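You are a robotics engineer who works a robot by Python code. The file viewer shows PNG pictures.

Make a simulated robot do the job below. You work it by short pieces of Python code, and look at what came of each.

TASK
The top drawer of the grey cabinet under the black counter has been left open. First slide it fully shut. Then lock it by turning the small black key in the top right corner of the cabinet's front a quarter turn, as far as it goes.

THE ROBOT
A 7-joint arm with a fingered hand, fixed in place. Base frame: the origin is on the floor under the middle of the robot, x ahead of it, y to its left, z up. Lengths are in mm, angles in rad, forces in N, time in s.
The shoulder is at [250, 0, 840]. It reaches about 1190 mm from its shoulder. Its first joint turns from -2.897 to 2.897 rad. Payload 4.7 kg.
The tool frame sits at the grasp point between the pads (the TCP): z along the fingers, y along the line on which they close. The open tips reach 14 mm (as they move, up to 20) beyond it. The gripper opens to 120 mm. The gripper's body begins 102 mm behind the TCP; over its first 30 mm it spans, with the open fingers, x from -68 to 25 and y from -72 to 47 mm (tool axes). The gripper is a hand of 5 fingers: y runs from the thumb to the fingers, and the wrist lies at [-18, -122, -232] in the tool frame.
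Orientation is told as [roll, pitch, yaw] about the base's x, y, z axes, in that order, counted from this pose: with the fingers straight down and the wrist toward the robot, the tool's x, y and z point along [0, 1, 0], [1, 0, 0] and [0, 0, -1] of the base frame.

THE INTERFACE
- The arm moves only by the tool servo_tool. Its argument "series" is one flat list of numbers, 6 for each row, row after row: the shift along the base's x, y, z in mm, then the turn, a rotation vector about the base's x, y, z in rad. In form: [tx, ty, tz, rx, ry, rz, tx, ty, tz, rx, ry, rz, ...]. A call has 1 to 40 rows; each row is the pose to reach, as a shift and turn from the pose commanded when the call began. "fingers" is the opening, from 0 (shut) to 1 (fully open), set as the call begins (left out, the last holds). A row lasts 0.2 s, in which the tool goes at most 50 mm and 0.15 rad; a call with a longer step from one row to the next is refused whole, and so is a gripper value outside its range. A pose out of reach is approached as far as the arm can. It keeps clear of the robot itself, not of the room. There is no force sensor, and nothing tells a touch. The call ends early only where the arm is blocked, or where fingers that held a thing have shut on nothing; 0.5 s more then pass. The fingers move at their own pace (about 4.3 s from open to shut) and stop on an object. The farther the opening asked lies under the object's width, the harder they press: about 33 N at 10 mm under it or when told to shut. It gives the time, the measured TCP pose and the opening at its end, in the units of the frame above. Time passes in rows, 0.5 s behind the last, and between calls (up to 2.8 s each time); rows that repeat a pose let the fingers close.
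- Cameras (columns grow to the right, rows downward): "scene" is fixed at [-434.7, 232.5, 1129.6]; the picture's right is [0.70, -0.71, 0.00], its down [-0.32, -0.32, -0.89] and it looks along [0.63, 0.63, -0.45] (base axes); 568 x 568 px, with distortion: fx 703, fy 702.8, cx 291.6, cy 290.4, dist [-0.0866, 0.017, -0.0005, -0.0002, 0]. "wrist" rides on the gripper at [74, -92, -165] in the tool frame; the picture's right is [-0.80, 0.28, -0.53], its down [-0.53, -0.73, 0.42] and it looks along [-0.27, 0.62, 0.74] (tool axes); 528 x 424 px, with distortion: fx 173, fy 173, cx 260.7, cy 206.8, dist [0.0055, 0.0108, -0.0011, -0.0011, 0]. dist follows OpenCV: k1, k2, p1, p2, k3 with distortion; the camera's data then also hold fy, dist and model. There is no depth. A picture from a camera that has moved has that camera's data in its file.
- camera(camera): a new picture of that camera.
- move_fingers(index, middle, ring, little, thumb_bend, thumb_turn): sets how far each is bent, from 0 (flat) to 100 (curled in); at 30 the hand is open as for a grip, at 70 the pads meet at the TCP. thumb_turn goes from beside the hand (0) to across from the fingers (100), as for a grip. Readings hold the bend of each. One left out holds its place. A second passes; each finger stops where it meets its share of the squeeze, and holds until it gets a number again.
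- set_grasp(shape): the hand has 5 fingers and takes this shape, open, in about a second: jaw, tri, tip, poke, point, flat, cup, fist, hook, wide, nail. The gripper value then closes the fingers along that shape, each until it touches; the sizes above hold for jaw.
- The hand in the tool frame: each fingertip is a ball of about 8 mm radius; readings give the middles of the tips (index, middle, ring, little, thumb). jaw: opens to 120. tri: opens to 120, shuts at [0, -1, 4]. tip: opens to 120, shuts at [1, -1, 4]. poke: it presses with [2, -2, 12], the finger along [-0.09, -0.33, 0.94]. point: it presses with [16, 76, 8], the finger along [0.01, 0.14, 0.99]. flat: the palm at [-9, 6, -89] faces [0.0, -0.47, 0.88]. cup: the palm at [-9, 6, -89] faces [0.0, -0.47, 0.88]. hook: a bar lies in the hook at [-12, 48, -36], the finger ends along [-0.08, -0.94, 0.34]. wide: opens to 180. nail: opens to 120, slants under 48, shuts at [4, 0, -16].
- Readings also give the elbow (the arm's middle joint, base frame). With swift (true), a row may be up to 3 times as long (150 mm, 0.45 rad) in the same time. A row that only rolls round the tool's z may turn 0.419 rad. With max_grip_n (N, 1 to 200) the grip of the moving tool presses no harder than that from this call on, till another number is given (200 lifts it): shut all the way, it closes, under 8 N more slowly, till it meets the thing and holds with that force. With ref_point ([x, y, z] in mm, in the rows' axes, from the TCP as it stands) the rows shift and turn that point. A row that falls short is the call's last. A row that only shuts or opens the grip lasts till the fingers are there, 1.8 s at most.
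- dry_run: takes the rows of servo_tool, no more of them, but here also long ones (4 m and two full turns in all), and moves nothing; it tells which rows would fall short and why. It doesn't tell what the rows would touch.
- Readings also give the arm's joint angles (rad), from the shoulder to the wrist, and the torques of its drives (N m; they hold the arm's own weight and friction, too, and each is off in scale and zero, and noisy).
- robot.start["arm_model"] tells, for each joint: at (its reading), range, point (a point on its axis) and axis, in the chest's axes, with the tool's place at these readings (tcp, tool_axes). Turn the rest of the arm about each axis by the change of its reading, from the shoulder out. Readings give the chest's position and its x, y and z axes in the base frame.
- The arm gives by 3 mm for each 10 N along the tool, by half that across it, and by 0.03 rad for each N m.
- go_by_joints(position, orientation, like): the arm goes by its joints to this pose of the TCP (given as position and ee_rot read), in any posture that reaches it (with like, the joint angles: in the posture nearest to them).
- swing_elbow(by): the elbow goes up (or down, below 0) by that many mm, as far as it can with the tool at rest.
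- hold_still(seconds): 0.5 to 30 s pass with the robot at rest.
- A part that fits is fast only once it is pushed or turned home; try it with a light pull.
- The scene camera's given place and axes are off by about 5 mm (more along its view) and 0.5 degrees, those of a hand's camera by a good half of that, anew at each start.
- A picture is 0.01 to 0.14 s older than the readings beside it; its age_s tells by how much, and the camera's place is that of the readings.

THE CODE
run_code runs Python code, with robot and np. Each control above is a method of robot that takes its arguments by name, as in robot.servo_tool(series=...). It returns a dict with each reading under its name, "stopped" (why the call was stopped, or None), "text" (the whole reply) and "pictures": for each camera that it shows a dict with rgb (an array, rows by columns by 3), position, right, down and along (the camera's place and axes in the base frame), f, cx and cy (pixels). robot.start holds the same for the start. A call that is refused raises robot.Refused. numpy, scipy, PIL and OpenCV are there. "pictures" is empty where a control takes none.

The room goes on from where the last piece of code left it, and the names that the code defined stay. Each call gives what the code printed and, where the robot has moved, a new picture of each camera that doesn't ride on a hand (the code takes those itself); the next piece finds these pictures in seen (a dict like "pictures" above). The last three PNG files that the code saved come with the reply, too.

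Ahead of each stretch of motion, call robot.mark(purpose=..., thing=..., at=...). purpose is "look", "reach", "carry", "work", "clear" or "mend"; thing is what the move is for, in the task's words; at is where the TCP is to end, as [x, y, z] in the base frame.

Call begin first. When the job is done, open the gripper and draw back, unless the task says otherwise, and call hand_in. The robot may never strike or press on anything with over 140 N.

Request:
begin()

```text
The code runs in /workdir/runs/start0.
t: 0.0
position: [389.7, 345.9, 858.3]
ee_rot: [0.0, 0.0, -0.001]
width: 119.6
shape: jaw
bend: [30.0, 30.0, 30.0, 30.0, 30.0, 97.0]
fingertips: [[7.8, 67.5, 3.9], [-13.6, 68.5, 5.5], [-33.1, 68.8, -0.2], [-51.3, 66.9, -22.9], [0.2, -68.4, 2.3]]
joint angles: [-1.518, -0.346, 0.325, 2.229, -0.766, 1.047, 1.953]
joint torques: [-1.24, -7.91, -18.28, -16.46, -1.01, 0.5, 0.01]
elbow: [247.3, -45.0, 1314.8]
chest position: [250.5, 1.3, 840.1]
chest axes: [[1.0, -0.0002, -0.0001], [0.0002, 1.0, -0.0001], [0.0001, 0.0001, 1.0]]
at 0 s; pictures: scene
```

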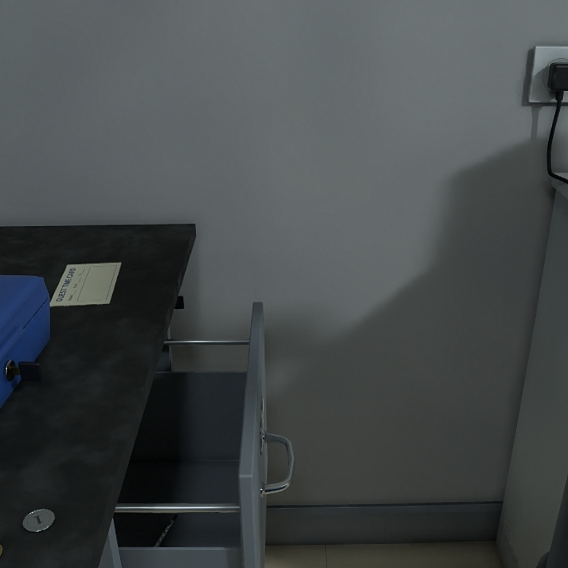

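```python
from PIL import Image
import cv2, json
print({k:v for k,v in robot.start.items() if k not in('pictures','text')})
def save(p,name,s=2):
    im=Image.fromarray(p['rgb']); im=im.resize((im.width*s,im.height*s),Image.LANCZOS); im.save(name)
s0=robot.camera(camera='scene')['pictures']['scene']
w0=robot.camera(camera='wrist')['pictures']['wrist']
for p in (s0,w0): print({k:v for k,v in p.items() if k!='rgb'})
save(s0,'s0.png');save(w0,'w0.png')
```

```text
{'stopped': None, 't': 0.0, 'position': [389.7, 345.9, 858.3], 'ee_rot': [0.0, 0.0, -0.001], 'width': 119.6, 'shape': 'jaw', 'bend': [30.0, 30.0, 30.0, 30.0, 30.0, 97.0], 'fingertips': [[7.8, 67.5, 3.9], [-13.6, 68.5, 5.5], [-33.1, 68.8, -0.2], [-51.3, 66.9, -22.9], [0.2, -68.4, 2.3]], 'joint angles': [-1.518, -0.346, 0.325, 2.229, -0.766, 1.047, 1.953], 'joint torques': [-1.24, -7.91, -18.28, -16.46, -1.01, 0.5, 0.01], 'elbow': [247.3, -45.0, 1314.8], 'chest position': [250.5, 1.3, 840.1], 'chest axes': [[1.0, -0.0002, -0.0001], [0.0002, 1.0, -0.0001], [0.0001, 0.0001, 1.0]], 'arm_model': {'at': [-1.51809, -0.3461, 0.32446, 2.22844, -0.76672, 1.04755, 1.95372], 'range': [[-2.86234, 2.86234], [-1.46608, 2.05949], [-0.45379, 1.65806], [0.03491, 2.56563], [-2.86234, 2.86234], [-2.00713, 2.00713], [-3.00197, 3.00197]], 'point': [[-0.1, 0.0, -159.9], [-0.1, -0.1, 0.1], [-4.4, -82.6, 229.4], [-2.5, -45.5, 474.1], [4.7, 90.9, 426.1], [17.2, 327.1, 251.5], [59.3, 327.1, 195.6]], 'axis': [[0.0001, 0.0001, -1.0], [-0.9986, 0.0527, -0.0001], [-0.9986, 0.0527, -0.0001], [-0.9986, 0.0527, -0.0001], [0.0424, 0.8035, -0.5938], [-0.7409, -0.3735, -0.5582], [0.6018, -0.0001, -0.7987]], 'slides': [False, False, False, False, False, False, False], 'tcp': [139.6, 345.0, 19.2], 'tool_axes': [[0.0003, 1.0, 0.0], [1.0, -0.0003, 0.0],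 [0.0, 0.0, -1.0]]}}
{'position': array([-434.7,  232.5, 1129.6]), 'right': array([ 0.7034, -0.7108,  0.    ]), 'down': array([-0.3203, -0.317 , -0.8927]), 'along': array([ 0.6345,  0.628 , -0.4506]), 'f': 703.0, 'cx': 291.6, 'cy': 290.4, 'fy': 702.8, 'dist': array([-0.0866,  0.017 , -0.0005, -0.0002,  0.    ]), 'model': 'radial', 'age_s': 0.045}
{'position': array([ 296.8,  419.4, 1024.1]), 'right': array([ 0.2771, -0.8037,  0.5267]), 'down': array([-0.7337, -0.5309, -0.4241]), 'along': array([ 0.6204, -0.2689, -0.7368]), 'f': 173.0, 'cx': 260.7, 'cy': 206.8, 'fy': 173.0, 'dist': array([ 0.0055,  0.0108, -0.0011, -0.0011,  0.    ]), 'model': 'radial', 'age_s': 0.054}
at 0 s; pictures: s0.png, w0.png
```

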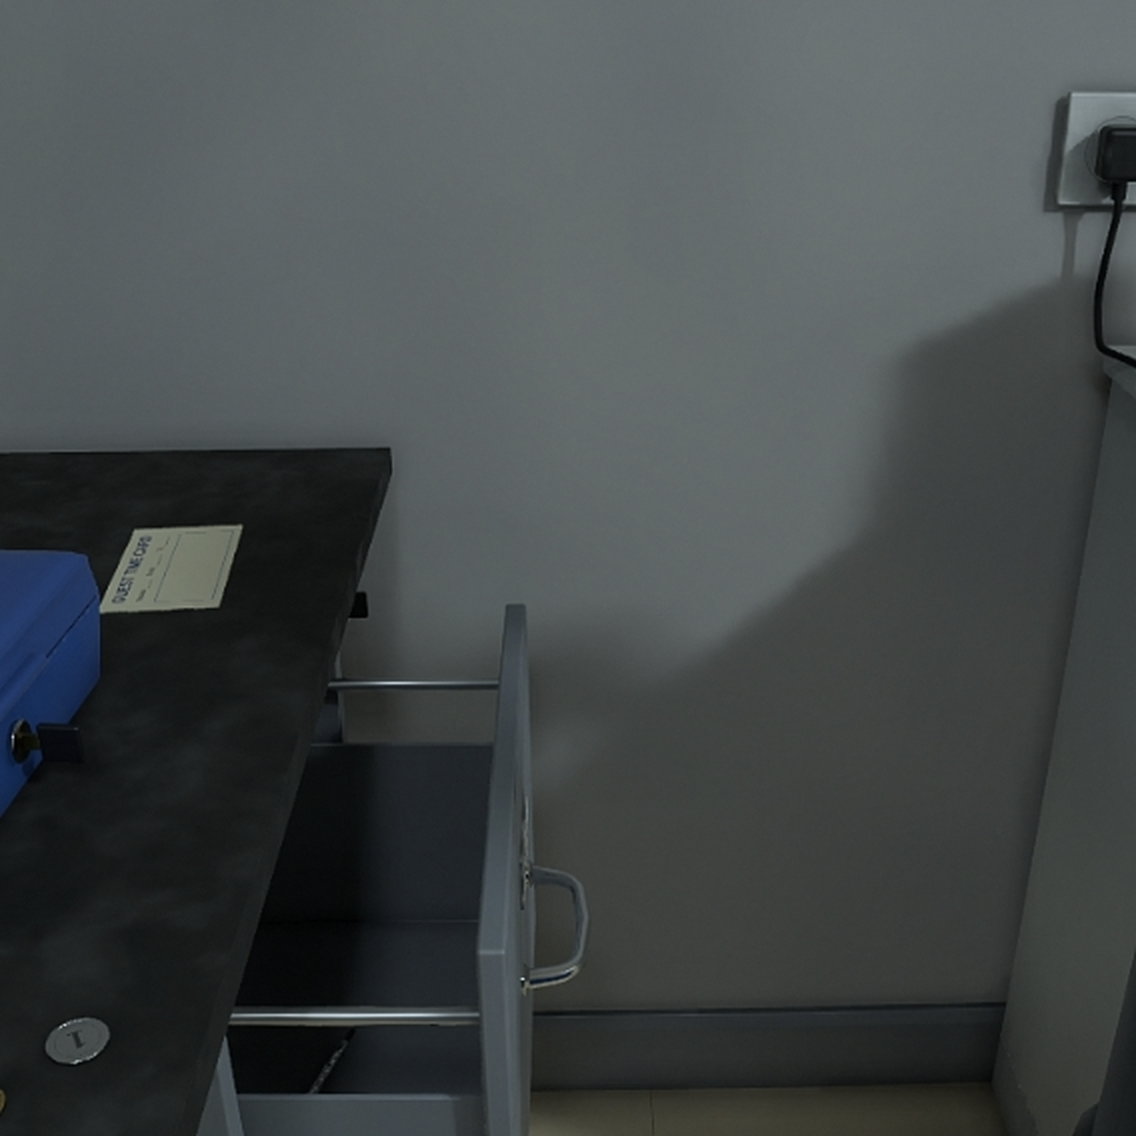

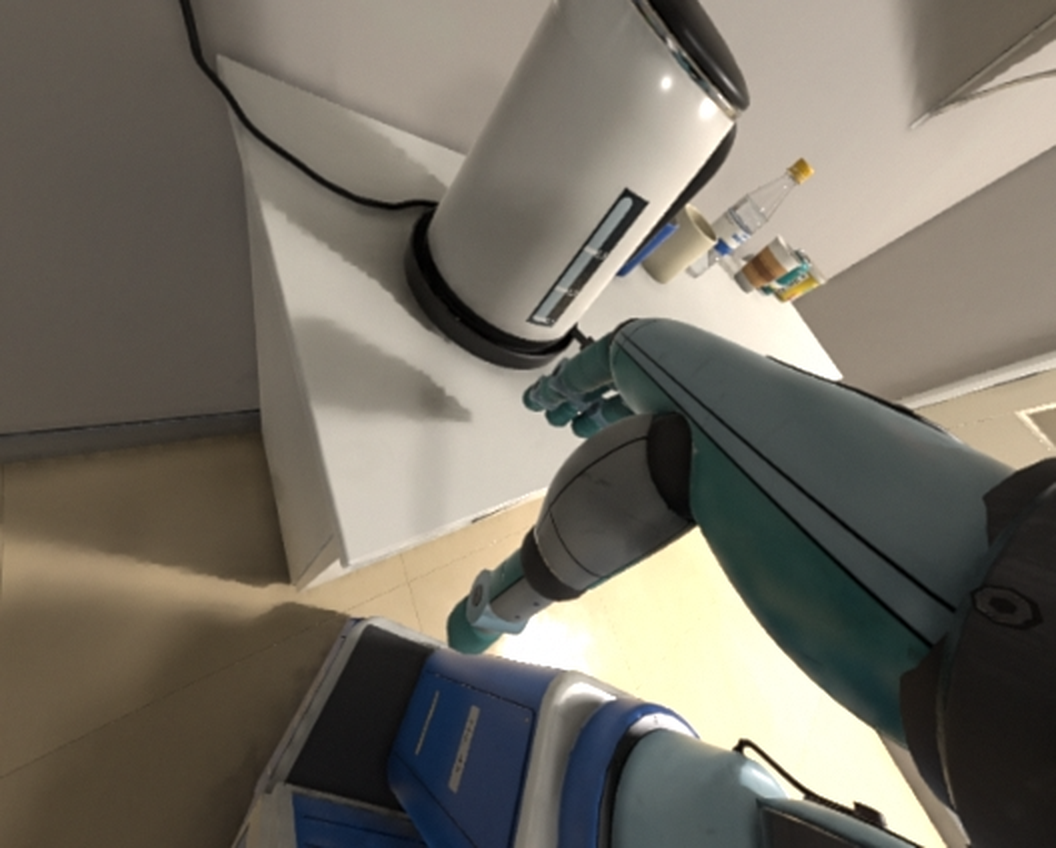

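```python
from scipy.spatial.transform import Rotation as Rot
def K(p): return np.array([[p['f'],0,p['cx']],[0,p['fy'],p['cy']],[0,0,1.]])
def ray(p,u,v):
    n=cv2.undistortPointsIter(np.array([[[u,v]]],float),K(p),np.array(p['dist'],float),None,None,(3,100,1e-9))[0,0]
    d=n[0]*np.array(p['right'])+n[1]*np.array(p['down'])+np.array(p['along'])
    return d/np.linalg.norm(d)
def proj(p,P):
    P=np.atleast_2d(np.array(P,float))-p['position']
    Rm=np.array([p['right'],p['down'],p['along']])
    c=P@Rm.T
    uv,_=cv2.projectPoints(c,np.zeros(3),np.zeros(3),K(p),np.array(p['dist'],float))
    return uv[:,0]
def onz(p,u,v,z):
    d=ray(p,u,v); return p['position']+d*(z-p['position'][2])/d[2]
def onplane(p,u,v,n,c):
    d=ray(p,u,v); return p['position']+d*(c-n@p['position'])/(n@d)
def crop(p,box,name,s=6,g=0.6,grid=True):
    x0,y0,x1,y1=box
    a=(255*(p['rgb'][y0:y1,x0:x1]/255.)**g).astype(np.uint8)
    a=cv2.resize(a,None,fx=s,fy=s,interpolation=cv2.INTER_CUBIC)
    if grid:
        st=10 if s>=5 else 20
        for x in range((x0//st+1)*st,x1,st):
            X=int((x-x0+.5)*s); cv2.line(a,(X,0),(X,8),(255,255,0),1); cv2.putText(a,str(x),(X-12,20),0,0.35,(255,255,0),1)
        for y in range((y0//st+1)*st,y1,st):
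            Y=int((y-y0+.5)*s); cv2.line(a,(0,Y),(8,Y),(255,255,0),1); cv2.putText(a,str(y),(10,Y+4),0,0.35,(255,255,0),1)
    Image.fromarray(a).save(name)
np.set_printoptions(precision=3,suppress=True)
a=onz(s0,267,545,0);b=onz(s0,495,541,0);print(a,b,np.degrees(np.arctan2(*(b-a)[1::-1])))
for z in (700,750,800):
    A=onz(s0,195,224,z);B=onz(s0,1,227,z);C=onz(s0,97,567,z-20);print(z,A,B,C,np.degrees(np.arctan2(*(A-B)[1::-1])),np.degrees(np.arctan2(*(A-C)[1::-1])))
crop(s0,(140,210,300,390),'c1.png',6)
crop(s0,(80,380,310,568),'c2.png',5)
crop(s0,(160,280,200,320),'c3.png',20)
```

```text
[ 279.977 1012.156    0.   ] [622.668 674.382   0.   ] -44.5859786409626
700 [ 231.804 1119.561  700.   ] [  -5.467 1344.969  700.   ] [-264.083  622.167  680.   ] -43.53131483137151 45.086955532483344
750 [ 154.231 1016.318  750.   ] [ -55.424 1215.492  750.   ] [-283.057  578.832  730.   ] -43.53131483137155 45.01296291840438
800 [ 76.659 913.076 800.   ] [-105.381 1086.014  800.   ] [-302.031  535.497  780.   ] -43.53131483137153 44.91578122331369
at 0 s; pictures: c1.png, c2.png, c3.png
```

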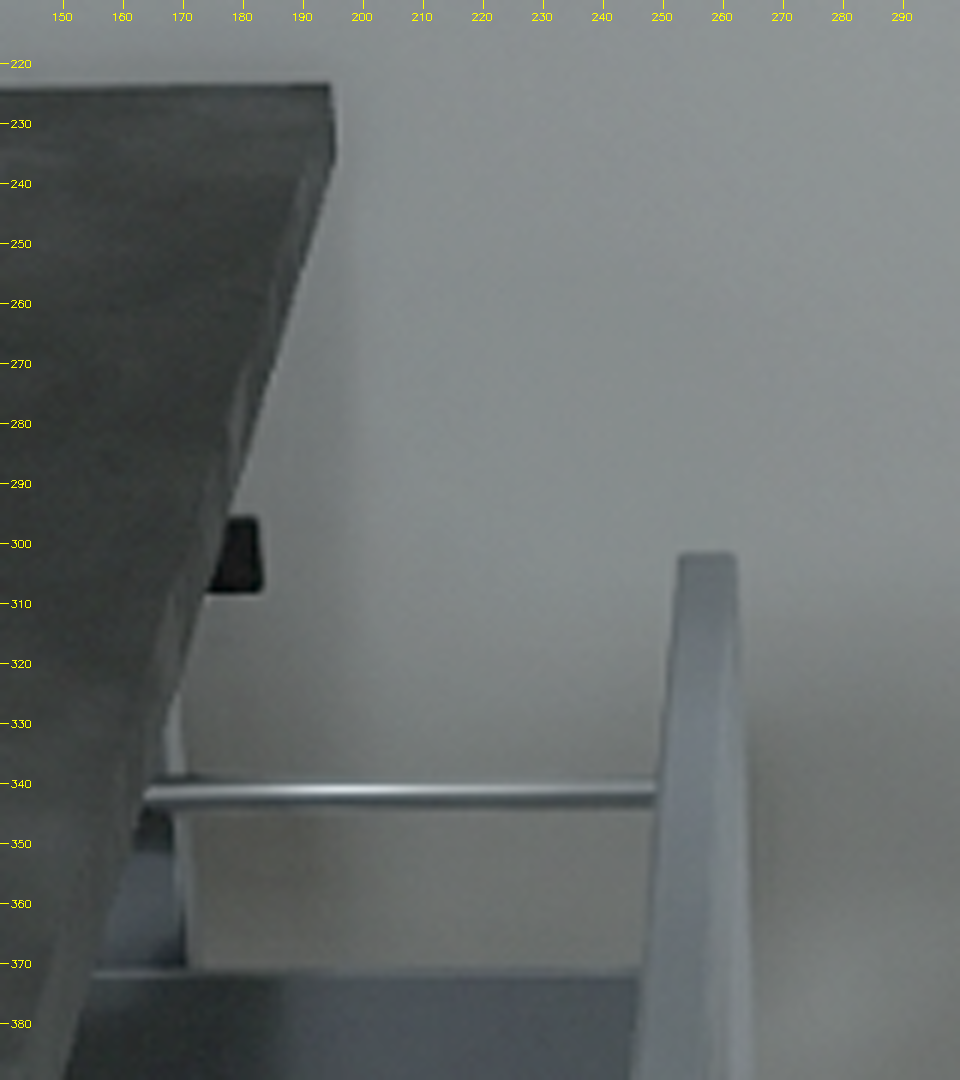

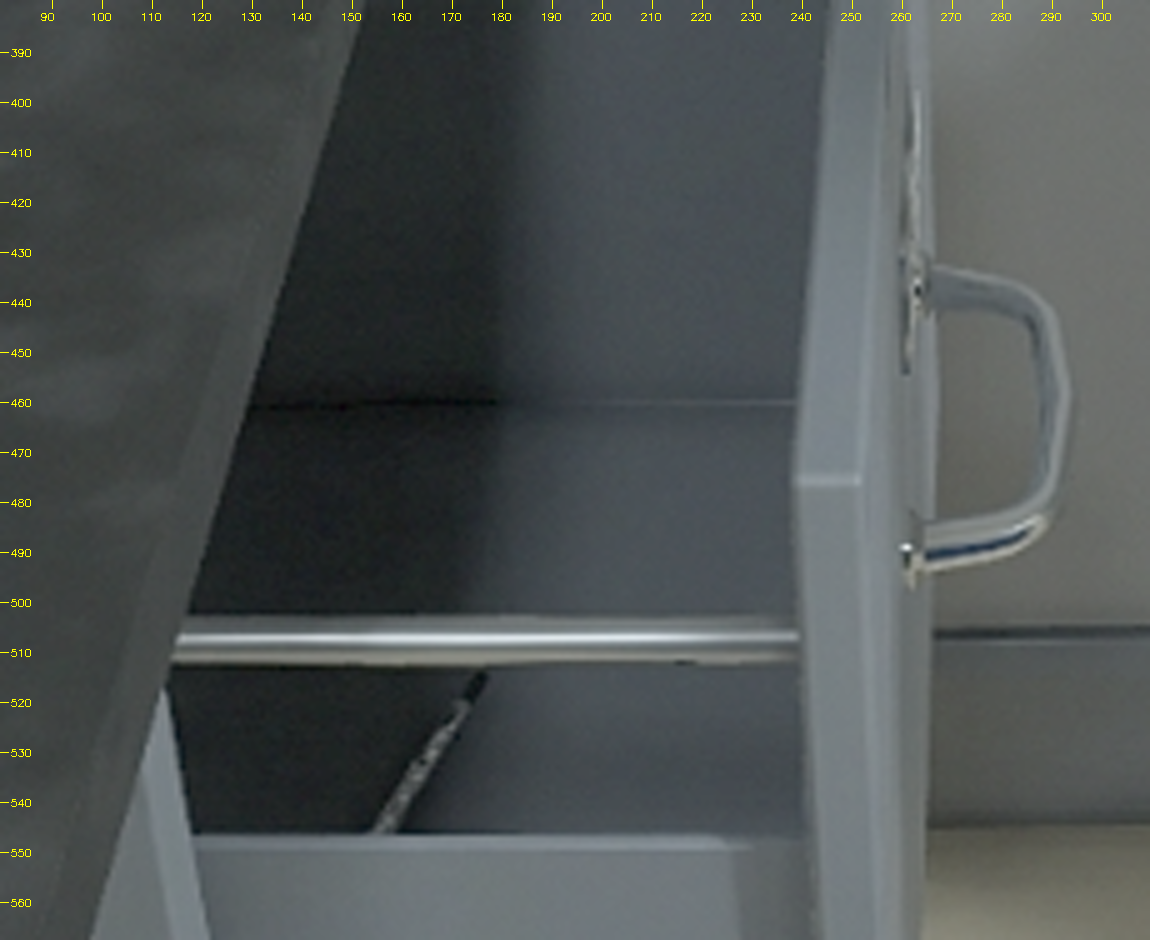

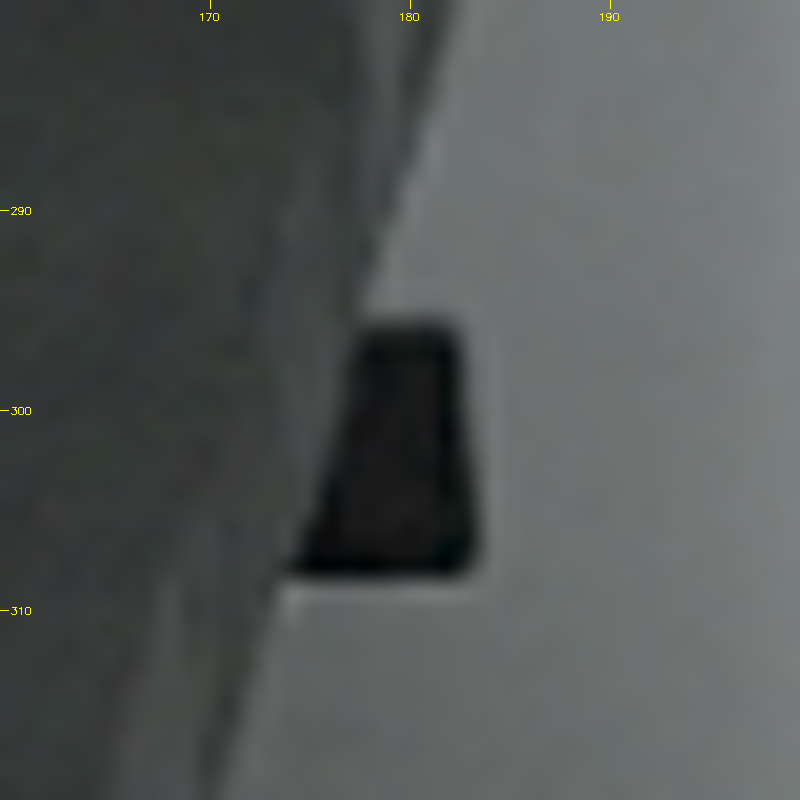

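```python
th=np.radians(45.3)
A=np.array([np.cos(th),np.sin(th),0]);B=np.array([np.sin(th),-np.cos(th),0]);Z=np.array([0,0,1.])
def room(P): P=np.array(P); return np.array([P@A,P@B,P@Z]).T
def base(a,b,z): return a*A+b*B+z*Z
def tri(obs):
    M=np.zeros((3,3));r=np.zeros(3)
    for p,u,v in obs:
        d=ray(p,u,v);Q=np.eye(3)-np.outer(d,d);M+=Q;r+=Q@p['position']
    X=np.linalg.solve(M,r)
    return X,[proj(p,X)[0]-[u,v] for p,u,v in obs]
X,e=tri([(s0,552,173),(w0,108.5,27.5)]);print('table far corner',room(X),e)
zt=X[2]
print('near corner',room(onz(w0,173,283,zt)),'other',room(onz(w0,421,188,zt)))
print('floor',room(onz(w0,146,293,0)),room(onz(w0,130,215,0)),room(onz(w0,1,231,0)))
for uv in[(203,135),(220,165),(260,183),(287,170)]: print('kettle',room(onz(w0,*uv,zt)))
for z in (620,660,700,740):
    print(z,'drawer',room(onz(s0,262,302,z)),room(onz(s0,252,475,z)),room(onz(s0,239,475,z)))
am=robot.start['arm_model']; chest=np.array(robot.start['chest position'])
def fk(q):
    R=np.eye(3);t=np.zeros(3);pts=[]
    for i in range(7):
        p=np.array(am['point'][i]);ax=np.array(am['axis'][i]);ax=ax/np.linalg.norm(ax)
        pts.append(R@p+t+chest)
        Ri=Rot.from_rotvec(ax*(q[i]-am['at'][i])).as_matrix()
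        t=t+R@(p-Ri@p);R=R@Ri
    return R@np.array(am['tcp'])+t+chest,R@np.array(am['tool_axes']).T,np.array(pts)
P,Rm,pts=fk(am['at']);print(room(P));print(room(pts))
```

```text
table far corner [937.378 -42.705 796.598] [array([-0.587, -0.876]), array([0.91 , 1.519])]
near corner [515.08  -49.406 796.598] other [ 501.542 1385.555  796.598]
floor [546.832 -39.216   0.   ] [937.827 -37.568   0.   ] [ 944.747 -396.302    0.   ]
kettle [735.236  51.366 796.598]
kettle [671.597  62.061 796.598]
kettle [630.423 132.368 796.598]
kettle [658.618 228.13  796.598]
620 drawer [ 829.428 -508.572  620.   ] [ 434.024 -508.63   620.   ] [ 434.109 -522.451  620.   ]
660 drawer [ 753.295 -505.743  660.   ] [ 388.927 -505.796  660.   ] [ 389.006 -518.532  660.   ]
700 drawer [ 677.162 -502.913  700.   ] [ 343.831 -502.962  700.   ] [ 343.903 -514.613  700.   ]
740 drawer [ 601.029 -500.083  740.   ] [ 298.734 -500.128  740.   ] [ 298.8   -510.694  740.   ]
[520.544  33.697 859.3  ]
[[ 177.054  177.07   680.2  ]
 [ 176.983  177.14   840.2  ]
 [ 115.317  232.114 1069.5  ]
 [ 143.025  207.368 1314.2  ]
 [ 245.042  116.543 1266.2  ]
 [ 421.725  -40.714 1091.6  ]
 [ 451.338  -10.789 1035.7  ]]
at 0 s; pictures: none, as the robot has not moved
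```

```python
from scipy.interpolate import PchipInterpolator
R0=np.array([[0,1,0],[1,0,0],[0,0,-1.]]).T
def Rof(r): return Rot.from_euler('xyz',r['ee_rot']).as_matrix()@R0
def rpy(R): return Rot.from_matrix(R@R0.T).as_euler('xyz')
cmdP=np.array(robot.start['position']);cmdR=Rof(robot.start)
Rk=np.array([Z,A,-B]).T;print(np.linalg.det(Rk))
def rows_of(poses):
    out=[]
    for P,R in poses: out+=list(P-cmdP)+list(Rot.from_matrix(R@cmdR.T).as_rotvec())
    return [float(x) for x in out]
def ease(n):
    t=np.arange(1,n+1)/n; return 0.4*t+0.6*(3*t**2-2*t**3)
def path(wps,Rt,n,rs=None):
    W=np.array([cmdP]+list(wps));s=np.r_[0,np.cumsum(np.linalg.norm(np.diff(W,axis=0),axis=1)+1e-6)];s/=s[-1]
    f=PchipInterpolator(s,W);rv=Rot.from_matrix(Rt@cmdR.T).as_rotvec()
    return [(f(e),Rot.from_rotvec(rv*(rs(e) if rs else e)).as_matrix()@cmdR) for e in ease(n)]
log=[]
def show(r):
    print('stopped',r['stopped'],'t',r['t'],'room',room(r['position']),'cmd',room(cmdP),'rot err(room)',room(Rot.from_matrix(Rof(r)@cmdR.T).as_rotvec()),'w',r['width'])
    for k in('bend','fingertips','joint angles','joint torques'):print(k,r[k])
    print('elbow',room(r['elbow']))
def go(poses,**kw):
    global cmdP,cmdR
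    r=robot.servo_tool(series=rows_of(poses),**kw)
    cmdP,cmdR=poses[-1][0].copy(),poses[-1][1].copy();log.append(r);show(r);return r
def ik(P,R,q):
    q=np.array(q,float)
    for _ in range(30):
        p,r,_=fk(q);e=np.r_[(P-p)/300,Rot.from_matrix(R@r.T).as_rotvec()]
        if np.linalg.norm(e)<1e-4:break
        J=[]
        for i in range(7):
            d=q.copy();d[i]+=1e-4;p2,r2,_=fk(d);J.append(np.r_[(p2-p)/300,Rot.from_matrix(r2@r.T).as_rotvec()]/1e-4)
        J=np.array(J).T;q+=J.T@np.linalg.solve(J@J.T+1e-3*np.eye(6),e)
    return q
p1=path([base(520,-150,850),base(545,-320,760),base(560,-410,670)],Rk,18)
print(robot.dry_run(series=rows_of(p1))['text'])
q=am['at']
for P,R in p1:
    q=ik(P,R,q);pts=fk(q)[2];print(room(P),q,room(pts[5]),room(pts[4]))
for ang in (0,-100,100):
    qq=q
    for t in np.linspace(0,1,10):
        qq=ik(base(750,-640,690),Rk@Rot.from_rotvec([0,0,np.radians(ang)*t]).as_matrix(),qq)
    print(ang,qq,room(fk(qq)[2][3:]))
```

```text
1.0
would fall short: row 11, 12, 13, 14, 15, 16, 17, 18 (row 11: joint 3, 7 at its end (1 is at the shoulder); short by 14.0 mm and 0.052 rad; another posture of the arm reaches the last pose)
fingertips at the last pose, as now bent (base frame): [[147.0, 737.0, 678.0], [147.0, 737.0, 658.0], [151.0, 735.0, 638.0], [165.0, 718.0, 620.0], [52.0, 639.0, 671.0]]
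[519.162  18.978 858.244] [-1.539 -0.354  0.328  2.231 -0.762  1.015  1.979] [ 415.248  -44.265 1091.628] [ 241.787  116.907 1265.887]
[518.241  -0.834 857.993] [-1.565 -0.363  0.334  2.232 -0.758  0.969  2.012] [ 407.624  -48.627 1091.971] [ 238.077  117.324 1265.596]
[517.419 -24.921 857.421] [-1.595 -0.373  0.343  2.233 -0.762  0.907  2.057] [ 399.046  -53.493 1090.742] [ 234.603  117.284 1264.597]
[516.925 -52.442 856.419] [-1.626 -0.383  0.36   2.234 -0.779  0.831  2.118] [ 390.295  -58.565 1087.06 ] [ 232.016  116.319 1262.545]
[516.999 -82.542 854.908] [-1.656 -0.393  0.385  2.233 -0.818  0.74   2.201] [ 382.185  -63.674 1080.161] [ 230.871  113.889 1259.066]
[ 517.877 -114.368  852.85 ] [-1.682 -0.403  0.426  2.225 -0.891  0.638  2.316] [ 375.507  -68.802 1069.46 ] [ 231.57   109.503 1253.637]
[ 519.776 -147.085  850.254] [-1.704 -0.422  0.495  2.203 -1.016  0.532  2.477] [ 371.008  -74.04  1054.7  ] [ 234.169  103.095 1245.304]
[ 522.975 -180.307  843.945] [-1.719 -0.465  0.629  2.144 -1.223  0.433  2.713] [ 369.388  -80.006 1032.667] [ 238.917   94.351 1230.173]
[ 527.402 -213.72   830.503] [-1.729 -0.568  0.876  2.016 -1.508  0.363  3.018] [ 370.876  -87.37  1000.209] [ 244.137   85.512 1201.408]
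[ 532.538 -246.363  812.091] [-1.734 -0.73   1.212  1.824 -1.786  0.322  3.306] [375.097 -96.056 960.024] [ 246.998   80.581 1157.057]
[ 537.811 -277.325  791.242] [-1.736 -0.922  1.573  1.605 -2.024  0.296  3.547] [ 381.457 -105.863  915.412] [ 248.042   78.793 1101.246]
[ 542.683 -305.807  770.465] [-1.736 -1.123  1.923  1.387 -2.231  0.275  3.757] [ 389.217 -116.465  869.825] [ 248.706   77.934 1039.817]
[ 546.79  -331.23   751.398] [-1.735 -1.324  2.249  1.189 -2.424  0.259  3.954] [ 397.707 -127.539  825.886] [249.997  76.385 977.636]
[ 550.407 -353.571  732.03 ] [-1.733 -1.521  2.545  1.023 -2.621  0.255  4.158] [ 406.756 -138.931  782.595] [253.111  72.464 917.27 ]
[ 553.582 -372.736  713.039] [-1.731 -1.672  2.787  0.89  -2.815  0.276  4.362] [ 415.851 -150.307  741.622] [258.675  65.21  865.234]
[ 556.271 -388.604  695.679] [-1.73  -1.768  2.991  0.752 -2.957  0.308  4.514] [ 424.426 -161.024  705.044] [264.792  57.202 820.483]
[ 558.427 -401.067  681.031] [-1.729 -1.871  3.164  0.656 -3.049  0.336  4.615] [ 431.862 -170.402  674.693] [270.231  50.062 782.872]
[ 560. -410.  670.] [-1.728 -1.962  3.279  0.621 -3.107  0.367  4.68 ] [ 437.592 -177.715  652.083] [275.163  43.53  757.434]
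0 [-1.705 -3.398  4.801  0.108 -2.969 -0.061  4.541] [[ 365.777  -67.825  603.439]
 [ 448.501 -175.239  654.23 ]
 [ 627.558 -407.729  672.09 ]
 [ 669.682 -463.61   672.08 ]]
-100 [-1.554 -4.176  6.186 -0.34  -0.795 -1.143  0.863] [[ 474.852 -107.491  573.316]
 [ 577.453 -205.576  601.832]
 [ 788.929 -407.698  572.571]
 [ 781.594 -463.59   614.039]]
100 [-1.583 -3.9    4.831  0.648 -2.318 -1.047  5.356] [[ 449.797  -99.537  774.757]
 [ 547.199 -198.358  816.087]
 [ 753.592 -407.709  813.672]
 [ 746.28  -463.59   772.185]]
at 0 s; pictures: scene
```

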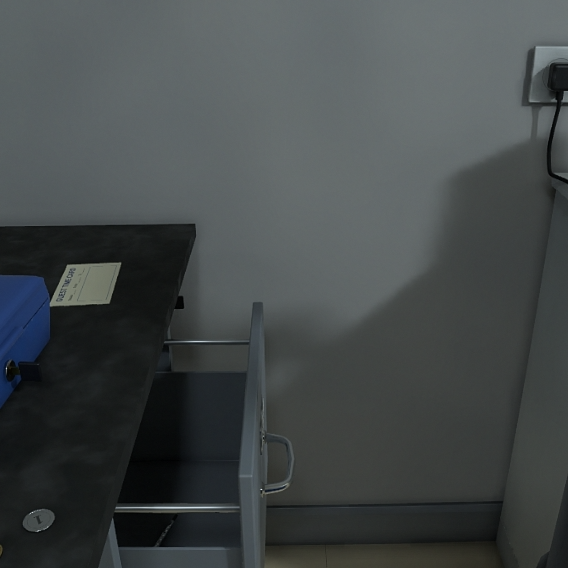

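```python
from scipy.optimize import least_squares
lo,hi=np.array(am['range']).T
def ikb(P,R,q0,w=0.003):
    q0=np.array(q0,float)
    def f(q):
        p,r,_=fk(q);return np.r_[(P-p)/300,Rot.from_matrix(R@r.T).as_rotvec(),w*(q-q0)]
    s=least_squares(f,np.clip(q0,lo+.03,hi-.03),bounds=(lo+.02,hi-.02));return s.x,np.linalg.norm(s.fun[:6])
q0=np.array(am['at'])
for P in (base(560,-410,670),base(600,-500,630),base(600,-640,630),base(730,-615,675),base(790,-625,640)):
    q,e=ikb(P,Rk,[-1.7,0.3,0.4,1.8,0,-0.7,1.57]);print(room(P),q,round(e,4),room(fk(q)[2][4:6]).ravel())
q1,_=ikb(base(560,-410,670),Rk,[-1.7,0.3,0.4,1.8,0,-0.7,1.57])
pj=[fk(q0+(q1-q0)*e)[:2] for e in ease(16)]
for P,R in pj:print(room(P))
d=robot.dry_run(series=rows_of(pj));print(d)
```

```text
[ 560. -410.  670.] [-1.728  0.525  0.754  1.793  0.012 -1.502  1.57 ] 0.0 [ 425.563 -161.335  945.352  437.603 -177.703  652.062]
[ 600. -500.  630.] [-1.767  0.738  0.631  1.578  0.053 -1.376  1.561] 0.0 [ 445.679 -220.478  900.476  477.603 -267.702  612.062]
[ 600. -640.  630.] [-1.887  0.931  0.45   1.342  0.187 -1.159  1.495] 0.0 [ 422.992 -301.448  880.687  477.603 -407.701  612.061]
[ 730. -615.  675.] [-1.706  0.941  0.378  1.272 -0.012 -1.02   1.577] 0.0 [ 513.797 -260.748  907.581  607.601 -382.701  657.062]
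[ 790. -625.  640.] [-1.651  1.103  0.301  1.114 -0.08  -0.949  1.617] 0.0 [ 555.674 -262.7    860.819  667.6   -392.7    622.063]
[525.686   7.717 844.286]
[531.25  -28.369 824.613]
[536.021 -72.738 802.273]
[ 539.318 -123.071  779.344]
[ 541.159 -176.568  757.702]
[ 542.163 -230.12   738.726]
[ 543.233 -280.598  723.102]
[ 545.144 -325.206  710.819]
[ 548.204 -361.827  701.364]
[ 552.14 -389.28  694.  ]
[ 556.23  -407.438  688.047]
[ 559.616 -417.17   683.031]
[ 561.648 -420.13   678.72 ]
[ 562.12  -418.44   675.064]
[ 561.339 -414.362  672.123]
[ 560.001 -410.001  670.001]
{'stopped': None, 'text': 'every row is in reach\nfingertips at the last pose, as now bent (base frame): [[147.0, 737.0, 678.0], [147.0, 737.0, 658.0], [151.0, 735.0, 638.0], [165.0, 718.0, 620.0], [52.0, 639.0, 671.0]]', 'every row is in reach': '', 'fingertips at the last pose, as now bent (base frame)': [[147.0, 737.0, 678.0], [147.0, 737.0, 658.0], [151.0, 735.0, 638.0], [165.0, 718.0, 620.0], [52.0, 639.0, 671.0]], 'pictures': {}}
at 0 s; pictures: scene
```

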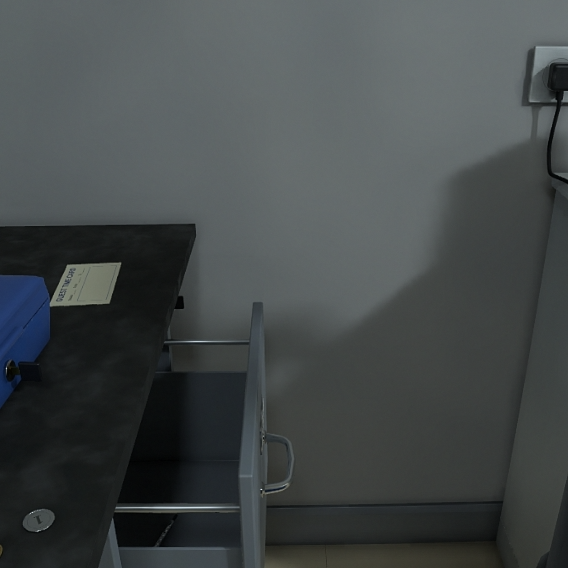

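```python
def rz(d): return Rot.from_rotvec([0,0,np.radians(d)]).as_matrix()
def ry(d): return Rot.from_rotvec([0,np.radians(d),0]).as_matrix()
def rx(d): return Rot.from_rotvec([np.radians(d),0,0]).as_matrix()
n=18
Pend=base(560,-400,685)
q1,_=ikb(Pend,Rk,[-1.7,0.3,0.4,1.8,0,-0.7,1.57])
pp=path([base(522,-130,852),base(545,-300,765),Pend],Rk,n)
p1=[(P,fk(q0+(q1-q0)*e)[1]) for (P,_),e in zip(pp,ease(n))]
p1=[(P,Rot.from_matrix(R).as_matrix()) for P,R in p1];p1[-1]=(Pend,Rk)
def steps(ps):
    pr=[(cmdP,cmdR)]+ps
    return max(np.linalg.norm(a[0]-b[0]) for a,b in zip(pr,ps)),max(Rot.from_matrix(a[1]@b[1].T).magnitude() for a,b in zip(pr,ps))
print(steps(p1))
tips=np.array(robot.start['fingertips']+[[74,-92,-165],[-68,40,-100],[-68,-70,-150]])
for P,R in p1:
    T=room(P+tips@R.T);m=T[:,1]>-65;print(room(P),T[m,2].min() if m.any() else None)
print(robot.dry_run(series=rows_of(p1))['text'])
for Kp in (base(725,-615,675),base(795,-628,635)):
  for pitch in (0,-20):
    for sg in (1,-1):
        Rg=Rk@ry(pitch)
        ps=p1+[(base(620,-490,630),Rk),(base(620,-640,630),Rk),(Kp+B*50,Rg),(Kp,Rg)]+[(Kp,Rk@rz(sg*d)@ry(pitch)) for d in range(10,111,10)]
        print(room(Kp),pitch,sg,len(ps),robot.dry_run(series=rows_of(ps))['text'].split('\n')[0])
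```

```text
(np.float64(36.298139235169025), 0.13487139551551983)
[519.528  19.668 858.25 ] 849.4322131561219
[519.063   0.776 858.029] 844.841376180757
[518.742 -22.204 857.528] 839.2495237802984
[518.748 -48.47  856.652] 832.9709553455424
[519.279 -77.205 855.337] 826.4030612502897
[ 520.537 -107.587  853.558] 817.8846452460041
[ 522.721 -138.83   851.031] 884.6169746229922
[ 525.993 -170.538  842.784] 860.9074983966624
[ 530.122 -202.179  828.364] 907.8492095291068
[ 534.717 -233.133  809.971] None
[ 539.357 -262.824  790.075] None
[ 543.645 -290.736  771.063] None
[ 547.372 -316.407  754.002] None
[ 550.759 -339.456  737.055] None
[ 553.777 -359.605  720.879] None
[ 556.364 -376.593  706.32 ] None
[ 558.46  -390.152  694.138] None
[ 560. -400.  685.] None
would fall short: row 15, 16, 17, 18 (row 15: joint 3, 5 at its end (1 is at the shoulder); short by 10.0 mm and 0.035 rad; another posture of the arm reaches the last pose)
fingertips at the last pose, as now bent (base frame): [[155.0, 730.0, 693.0], [154.0, 730.0, 673.0], [158.0, 728.0, 653.0], [172.0, 711.0, 635.0], [59.0, 632.0, 686.0]]
[ 725. -615.  675.] 0 1 33 would fall short: row 15, 16, 17, 18, 19, 20, 21, 22, 23, 24, 25 (row 15: joint 3, 5 at its end (1 is at the shoulder); short by 10.0 mm and 0.035 rad; another posture of the arm reaches the last pose)
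[ 725. -615.  675.] 0 -1 33 would fall short: row 15, 16, 17, 18, 19, 20, 21, 22, 23, 24, 25, 26, 27 (row 15: joint 3, 5 at its end (1 is at the shoulder); short by 10.0 mm and 0.035 rad; another posture of the arm reaches the last pose)
[ 725. -615.  675.] -20 1 33 would fall short: row 15, 16, 17, 18, 19, 20, 21, 22, 23 (row 15: joint 3, 5 at its end (1 is at the shoulder); short by 10.0 mm and 0.035 rad; another posture of the arm reaches the last pose)
[ 725. -615.  675.] -20 -1 33 would fall short: row 15, 16, 17, 18, 19, 20, 21, 22, 23, 24, 25, 26, 27, 28, 29, 30, 31 (row 15: joint 3, 5 at its end (1 is at the shoulder); short by 10.0 mm and 0.035 rad; another posture of the arm reaches the last pose)
[ 795. -628.  635.] 0 1 33 would fall short: row 15, 16, 17, 18, 19, 20, 21, 22, 23 (row 15: joint 3, 5 at its end (1 is at the shoulder); short by 10.0 mm and 0.035 rad; another posture of the arm reaches the last pose)
[ 795. -628.  635.] 0 -1 33 would fall short: row 15, 16, 17, 18, 19, 20, 21, 22, 23, 24, 25, 26, 33 (row 15: joint 3, 5 at its end (1 is at the shoulder); short by 10.0 mm and 0.035 rad; no clear posture reaches the last pose from here; it does with the tool turned by [-0.349, -0.349, -0.175] rad about the base axes)
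[ 795. -628.  635.] -20 1 33 would fall short: row 15, 16, 17, 18, 19, 20, 21 (row 15: joint 3, 5 at its end (1 is at the shoulder); short by 10.0 mm and 0.035 rad; no clear posture reaches the last pose from here; it does with the tool turned by [0.052, 0.227, -0.471] rad about the base axes)
[ 795. -628.  635.] -20 -1 33 would fall short: row 15, 16, 17, 18, 19, 20, 21, 23, 24, 25, 26, 27, 28, 29, 30 (row 15: joint 3, 5 at its end (1 is at the shoulder); short by 10.0 mm and 0.035 rad; another posture of the arm reaches the last pose)
at 0 s; pictures: scene
```

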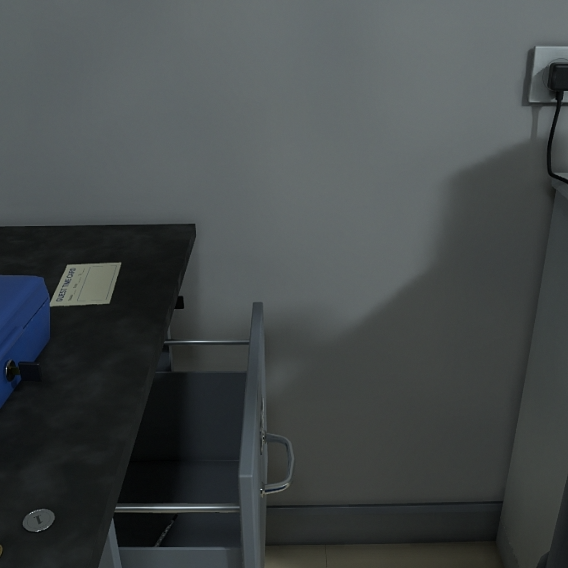

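```python
def sm(t): t=np.clip(t,0,1);return 3*t*t-2*t**3
def plane_path(Pend,Rend,wps,n,e5=0.35):
    q1,_=ikb(Pend,Rend,[-1.7,0.3,0.4,1.8,0,-0.7,1.57])
    pp=path(wps+[Pend],Rend,n);out=[];qs=[]
    for (P,_),e in zip(pp,ease(n)):
        qr=q0+(q1-q0)*e
        t=min(1,e/e5);qr[4]=q0[4]+(q1[4]-q0[4])*(1-(1-t)**2)
        qr[6]=q0[6]+(q1[6]-q0[6])*(1-(1-t)**2)
        fa=np.array([0,.6018,.7987])
        pt=np.arcsin((R0@fa)[2])*(1-e)+np.arcsin((Rend@fa)[2])*e
        def f(x):
            q=qr.copy();q[[0,1,2,3,5]]=x;p,r,_=fk(q)
            return np.r_[(P-p)/300,np.arcsin(np.clip((r@fa)[2],-1,1))-pt,0.002*(q-qr)]
        x=least_squares(f,qr[[0,1,2,3,5]]).x;q=qr.copy();q[[0,1,2,3,5]]=x
        out.append((P,Rot.from_matrix(fk(q)[1]).as_matrix()));qs.append(q)
    out[-1]=(Pend,Rend);return out,qs
p1,qs=plane_path(Pend,Rk,[base(522,-130,856),base(545,-300,768)],18)
print(steps(p1))
for (P,R),q in zip(p1,qs):
    T=room(P+tips@R.T);m=T[:,1]>-65;print(room(P),q,T[m,2].min() if m.any() else None)
print(robot.dry_run(series=rows_of(p1))['text'])
for Kp in (base(725,-615,675),base(795,-628,635)):
  for pitch in (0,-20):
    for sg in (1,-1):
        Rg=Rk@ry(pitch)
        ps=p1+[(base(620,-490,630),Rk),(base(620,-640,630),Rk),(Kp+B*50,Rg),(Kp,Rg)]+[(Kp,Rk@rz(sg*d)@ry(pitch)) for d in range(10,111,10)]
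        print(room(Kp),pitch,sg,len(ps),robot.dry_run(series=rows_of(ps))['text'].split('\n')[0])
```

```text
(np.float64(36.72556376382224), 1.208925667869725)
[519.528  19.58  858.283] [-1.539 -0.184  0.319  2.081 -0.651  1.276  1.896] 852.4387283950483
[519.065   0.575 858.206] [-1.51  -0.021  0.288  1.944 -0.509  1.463  1.825] 847.9941083661897
[518.747 -22.537 858.03 ] [-1.242 -0.652  0.457  2.445 -0.358  0.154  1.749] 814.5626103730528
[518.758 -48.942 857.717] [-1.274 -0.619  0.461  2.46  -0.216  0.044  1.678] 810.0077095212766
[519.299 -77.813 857.238] [-1.326 -0.578  0.472  2.463 -0.1   -0.068  1.62 ] 806.427332853677
[ 520.577 -108.317  856.573] [-1.386 -0.528  0.489  2.454 -0.025 -0.186  1.582] 803.0231541378729
[ 522.794 -139.663  855.301] [-1.442 -0.47   0.51   2.436 -0.001 -0.31   1.571] 830.2989177720119
[ 526.107 -171.492  847.522] [-1.49  -0.395  0.544  2.407 -0.001 -0.457  1.571] 817.048195485237
[ 530.272 -203.249  832.837] [-1.531 -0.302  0.59   2.366 -0.001 -0.621  1.571] 844.2557947873
[ 534.891 -234.283  813.75 ] [-1.568 -0.197  0.639  2.312 -0.001 -0.787  1.571] None
[ 539.537 -263.991  793.065] [-1.599 -0.087  0.683  2.248 -0.001 -0.942  1.571] None
[ 543.807 -291.834  773.478] [-1.627  0.02   0.715  2.178 -0.001 -1.076  1.571] None
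[ 547.509 -317.351  756.032] [-1.65   0.12   0.735  2.109 -0.001 -1.186  1.571] None
[ 550.87  -340.212  738.625] [-1.669  0.215  0.749  2.04  -0.001 -1.28   1.571] None
[ 553.858 -360.156  721.981] [-1.685  0.301  0.756  1.975 -0.001 -1.358  1.571] None
[ 556.415 -376.936  706.984] [-1.698  0.376  0.759  1.915 -0.001 -1.419  1.571] None
[ 558.483 -390.304  694.425] [-1.708  0.438  0.758  1.865 -0.001 -1.465  1.571] None
[ 560. -400.  685.] [-1.714  0.483  0.756  1.828 -0.001 -1.496  1.571] None
every row is in reach
fingertips at the last pose, as now bent (base frame): [[155.0, 730.0, 693.0], [154.0, 730.0, 673.0], [158.0, 728.0, 653.0], [172.0, 711.0, 635.0], [59.0, 632.0, 686.0]]
[ 725. -615.  675.] 0 1 33 would fall short: row 29, 30, 31, 32, 33 (row 29: joint 7 at its end (1 is at the shoulder); short by 0.0 mm and 0.209 rad; another posture of the arm reaches the last pose)
[ 725. -615.  675.] 0 -1 33 every row is in reach
[ 725. -615.  675.] -20 1 33 would fall short: row 27, 28, 29, 30, 31, 32, 33 (row 27: joint 7 at its end (1 is at the shoulder); short by 0.0 mm and 0.157 rad; another posture of the arm reaches the last pose)
[ 725. -615.  675.] -20 -1 33 every row is in reach
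[ 795. -628.  635.] 0 1 33 would fall short: row 28, 29, 30, 31, 32, 33 (row 28: joint 7 at its end (1 is at the shoulder); short by 0.0 mm and 0.105 rad; another posture of the arm reaches the last pose)
[ 795. -628.  635.] 0 -1 33 would fall short: row 33 (row 33: the arm is stretched; short by 2.0 mm and 0.209 rad; no clear posture reaches the last pose from here; it does with the tool turned by [-0.349, -0.349, -0.175] rad about the base axes)
[ 795. -628.  635.] -20 1 33 would fall short: row 27, 28, 29, 30, 31, 32, 33 (row 27: joint 7 at its end (1 is at the shoulder); short by 1.0 mm and 0.227 rad; no clear posture reaches the last pose from here; it does with the tool turned by [0.052, 0.227, -0.471] rad about the base axes)
[ 795. -628.  635.] -20 -1 33 every row is in reach
at 0 s; pictures: scene
```

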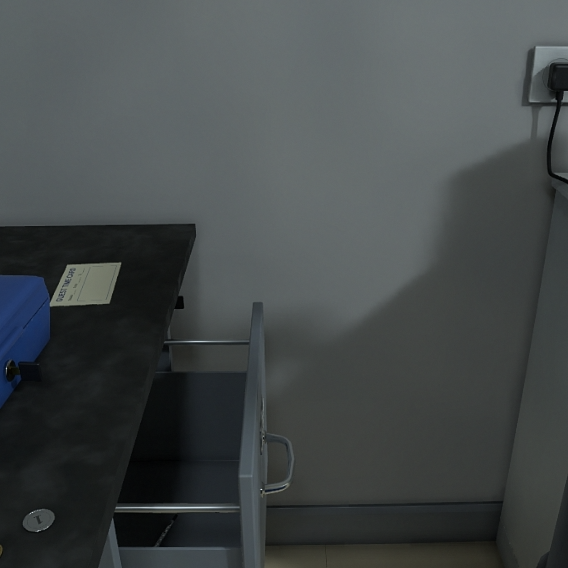

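```python
def Rh(yaw,pitch,roll=0): return Rk@rz(roll)@ry(-pitch)@rx(yaw)
print(room(Rh(20,20).T))
def dr(ps): return robot.dry_run(series=rows_of(ps))['text'].split('\n')[0][:150]
for yp in ((20,25),(25,25),(30,20)):
    Rp=Rh(*yp)
    p1=path([base(522,-130,856),base(555,-300,768),base(580,-410,680)],Rp,10)
    ps=p1+[(base(640,-490,620),Rp),(base(640,-640,620),Rp)]
    print(yp,dr(ps))
    for P,_ in ps[-3:]: print('   ',ikb(P,Rp,[-1.7,0.6,0.6,1.5,2.4,0.8,-0.8]))
for Kp in (base(725,-615,675),base(795,-628,635)):
  for yp in ((10,20),(15,0),(15,15),(20,0),(20,15)):
    for sg in (1,-1):
        Rg=Rh(*yp)
        pq=ps+[(Kp+B*50,Rg),(Kp,Rg)]+[(Kp,Rh(*yp,sg*d)) for d in range(10,111,10)]
        print(room(Kp),yp,sg,len(pq),dr(pq))
    print('     ',ikb(Kp,Rg,[-1.7,0.9,0.4,1.3,2.4,0.8,-0.8]))
```

```text
[[-0.    -0.342  0.94 ]
 [ 0.94  -0.321 -0.117]
 [-0.342 -0.883 -0.321]]
(20, 25) every row is in reach
    (array([-1.543,  0.302,  0.738,  1.725,  2.516,  0.833, -1.468]), np.float64(1.3556846131617307e-05))
    (array([-1.572,  0.565,  0.677,  1.448,  2.51 ,  0.767, -1.421]), np.float64(1.1829324568129536e-05))
    (array([-1.721,  0.787,  0.533,  1.17 ,  2.576,  0.557, -1.343]), np.float64(1.4851503979291706e-05))
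(25, 25) every row is in reach
    (array([-1.51 ,  0.332,  0.713,  1.698,  2.348,  0.838, -1.358]), np.float64(9.724299259488445e-06))
    (array([-1.544,  0.598,  0.645,  1.425,  2.337,  0.776, -1.298]), np.float64(7.161754101595141e-06))
    (array([-1.695,  0.823,  0.491,  1.156,  2.361,  0.579, -1.165]), np.float64(6.646534140823585e-06))
(30, 20) every row is in reach
    (array([-1.471,  0.392,  0.709,  1.656,  2.232,  0.964, -1.295]), np.float64(7.4308567641191536e-06))
    (array([-1.51 ,  0.661,  0.629,  1.383,  2.225,  0.9  , -1.224]), np.float64(5.146324657953282e-06))
    (array([-1.664,  0.884,  0.467,  1.124,  2.256,  0.712, -1.081]), np.float64(5.8006479041856714e-06))
[ 725. -615.  675.] (10, 20) 1 25 every row is in reach
[ 725. -615.  675.] (10, 20) -1 25 would fall short: row 18, 19, 20, 21 (row 18: joint 4, 5 at its end (1 is at the shoulder); short by 2.0 mm and 0.192 rad; another posture of the arm 
      (array([-1.658,  0.809,  0.401,  1.257,  2.792,  0.609, -1.508]), np.float64(2.201715729109101e-05))
[ 725. -615.  675.] (15, 0) 1 25 every row is in reach
[ 725. -615.  675.] (15, 0) -1 25 every row is in reach
      (array([-1.621,  0.95 ,  0.42 ,  1.168,  2.717,  1.01 , -1.335]), np.float64(1.0913338259074998e-05))
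[ 725. -615.  675.] (15, 15) 1 25 every row is in reach
[ 725. -615.  675.] (15, 15) -1 25 every row is in reach
      (array([-1.625,  0.85 ,  0.401,  1.222,  2.624,  0.715, -1.35 ]), np.float64(1.331843638496524e-05))
[ 725. -615.  675.] (20, 0) 1 25 every row is in reach
[ 725. -615.  675.] (20, 0) -1 25 every row is in reach
      (array([-1.595,  0.977,  0.402,  1.133,  2.58 ,  1.018, -1.252]), np.float64(8.281962676560076e-06))
[ 725. -615.  675.] (20, 15) 1 25 every row is in reach
[ 725. -615.  675.] (20, 15) -1 25 every row is in reach
      (array([-1.599,  0.88 ,  0.376,  1.193,  2.446,  0.729, -1.213]), np.float64(7.596275855082018e-06))
[ 795. -628.  635.] (10, 20) 1 25 every row is in reach
[ 795. -628.  635.] (10, 20) -1 25 every row is in reach
      (array([-1.6  ,  0.995,  0.339,  1.05 ,  2.644,  0.549, -1.383]), np.float64(1.7351688945611793e-05))
[ 795. -628.  635.] (15, 0) 1 25 every row is in reach
[ 795. -628.  635.] (15, 0) -1 25 every row is in reach
      (array([-1.566,  1.16 ,  0.321,  0.951,  2.62 ,  0.931, -1.24 ]), np.float64(9.142794309227252e-06))
[ 795. -628.  635.] (15, 15) 1 25 every row is in reach
[ 795. -628.  635.] (15, 15) -1 25 every row is in reach
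      (array([-1.57 ,  1.051,  0.316,  1.017,  2.486,  0.66 , -1.224]), np.float64(8.4854312776893e-06))
[ 795. -628.  635.] (20, 0) 1 25 every row is in reach
[ 795. -628.  635.] (20, 0) -1 25 every row is in reach
      (array([-1.543,  1.198,  0.29 ,  0.909,  2.478,  0.943, -1.141]), np.float64(8.014154528297008e-06))
[ 795. -628.  635.] (20, 15) 1 25 every row is in reach
[ 795. -628.  635.] (20, 15) -1 25 every row is in reach
      (array([-1.547,  1.094,  0.274,  0.986,  2.3  ,  0.685, -1.072]), np.float64(5.144446659676916e-06))
at 0 s; pictures: scene
```

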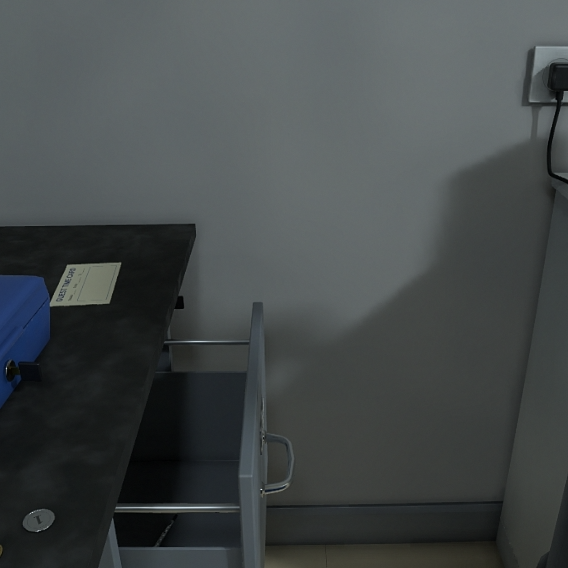

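```python
Rp=Rh(24,22)
# split the turn: about the vertical first, the tilt a little later
D=Rp@cmdR.T
zf=D@Z;ax=np.cross(Z,zf);tilt=np.arccos(zf@Z);ax/=np.linalg.norm(ax)
Y=Rot.from_matrix(Rot.from_rotvec(ax*tilt).as_matrix().T@D).as_rotvec();print(np.degrees(tilt),np.degrees(Y))
n=20
pp=path([base(524,-130,856),base(555,-300,770),base(580,-405,690)],Rp,n)
p1=[]
for (P,_),e in zip(pp,ease(n)):
    ey=1-(1-e)**1.7; et=e**1.7
    p1.append((P,Rot.from_rotvec(ax*tilt*et).as_matrix()@Rot.from_rotvec(Y*ey).as_matrix()@cmdR))
print(steps(p1),dr(p1),dr(p1+[(base(640,-490,620),Rp),(base(640,-640,620),Rp)]))
q=q0
for P,R in p1:
    q,_=ikb(P,R,q);T=room(P+tips@R.T);m=T[:,1]>-65;print(room(P),q,room(fk(q)[2][5]),T[m,2].min() if m.any() else None)
```

```text
69.98780443069023 [ 0.     0.    61.675]
(np.float64(33.26806207127172), 0.11133229908651619) every row is in reach every row is in reach
[519.569  21.125 858.286] [-1.543 -0.341  0.326  2.224 -0.77   1.034  1.943] [ 417.832  -48.458 1090.823] 852.6348007597478
[519.166   4.496 858.227] [-1.571 -0.333  0.325  2.216 -0.772  1.013  1.921] [ 414.276  -57.6   1091.482] 852.09498217009
[518.911 -15.619 858.093] [-1.598 -0.323  0.324  2.205 -0.769  0.982  1.889] [ 411.255  -67.44  1092.592] 851.0678176585074
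[518.968 -38.621 857.854] [-1.621 -0.311  0.322  2.192 -0.762  0.939  1.848] [ 409.476  -77.259 1094.041] 849.4811001191852
[519.521 -63.898 857.488] [-1.639 -0.296  0.32   2.177 -0.747  0.882  1.796] [ 409.587  -86.439 1095.546] 847.3255388169506
[520.76  -90.822 856.976] [-1.648 -0.28   0.318  2.161 -0.724  0.812  1.735] [ 412.125  -94.486 1096.664] 844.6619358114888
[ 522.877 -118.767  856.308] [-1.649 -0.26   0.315  2.145 -0.689  0.727  1.663] [ 417.469 -101.056 1096.81 ] 865.1922462324976
[ 526.038 -147.205  854.196] [-1.641 -0.236  0.313  2.131 -0.639  0.627  1.58 ] [ 425.799 -106.052 1094.038] 934.0449309897274
[ 530.214 -175.947  845.898] [-1.626 -0.204  0.318  2.122 -0.576  0.503  1.492] [ 436.92  -109.866 1082.953] None
[ 535.183 -204.567  832.301] [-1.606 -0.158  0.322  2.119 -0.486  0.36   1.383] [ 450.278 -112.787 1063.888] None
[ 540.659 -232.634  815.299] [-1.583 -0.088  0.306  2.132 -0.296  0.203  1.18 ] [ 465.121 -115.186 1038.379] None
[ 546.33  -259.744  796.977] [-1.561 -0.259  0.708  1.887  0.315  0.158  0.562] [ 480.593 -117.519 1008.438] None
[ 551.886 -285.529  779.357] [-1.541 -0.492  1.185  1.559  0.727  0.232  0.163] [ 495.881 -120.157  976.283] None
[ 557.084 -309.654  763.849] [-1.525 -0.617  1.493  1.321  0.987  0.301 -0.067] [ 510.201 -123.489  943.873] None
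[ 562.017 -331.807  748.759] [-1.512 -0.624  1.638  1.188  1.287  0.351 -0.333] [ 523.258 -127.7    910.319] None
[ 566.648 -351.747  734.053] [-1.504 -0.529  1.638  1.158  1.635  0.411 -0.652] [ 534.755 -132.805  876.568] None
[ 570.873 -369.252  720.307] [-1.5   -0.435  1.638  1.122  1.857  0.491 -0.843] [ 544.478 -138.602  844.269] None
[ 574.581 -384.109  708.062] [-1.499 -0.348  1.638  1.082  1.995  0.571 -0.948] [ 552.347 -144.683  815.037] None
[ 577.661 -396.099  697.811] [-1.5   -0.273  1.638  1.043  2.082  0.639 -1.004] [ 558.38  -150.485  790.355] None
[ 580. -405.  690.] [-1.502 -0.215  1.638  1.01   2.135  0.689 -1.029] [ 562.641 -155.37   771.525] None
at 0 s; pictures: scene
```

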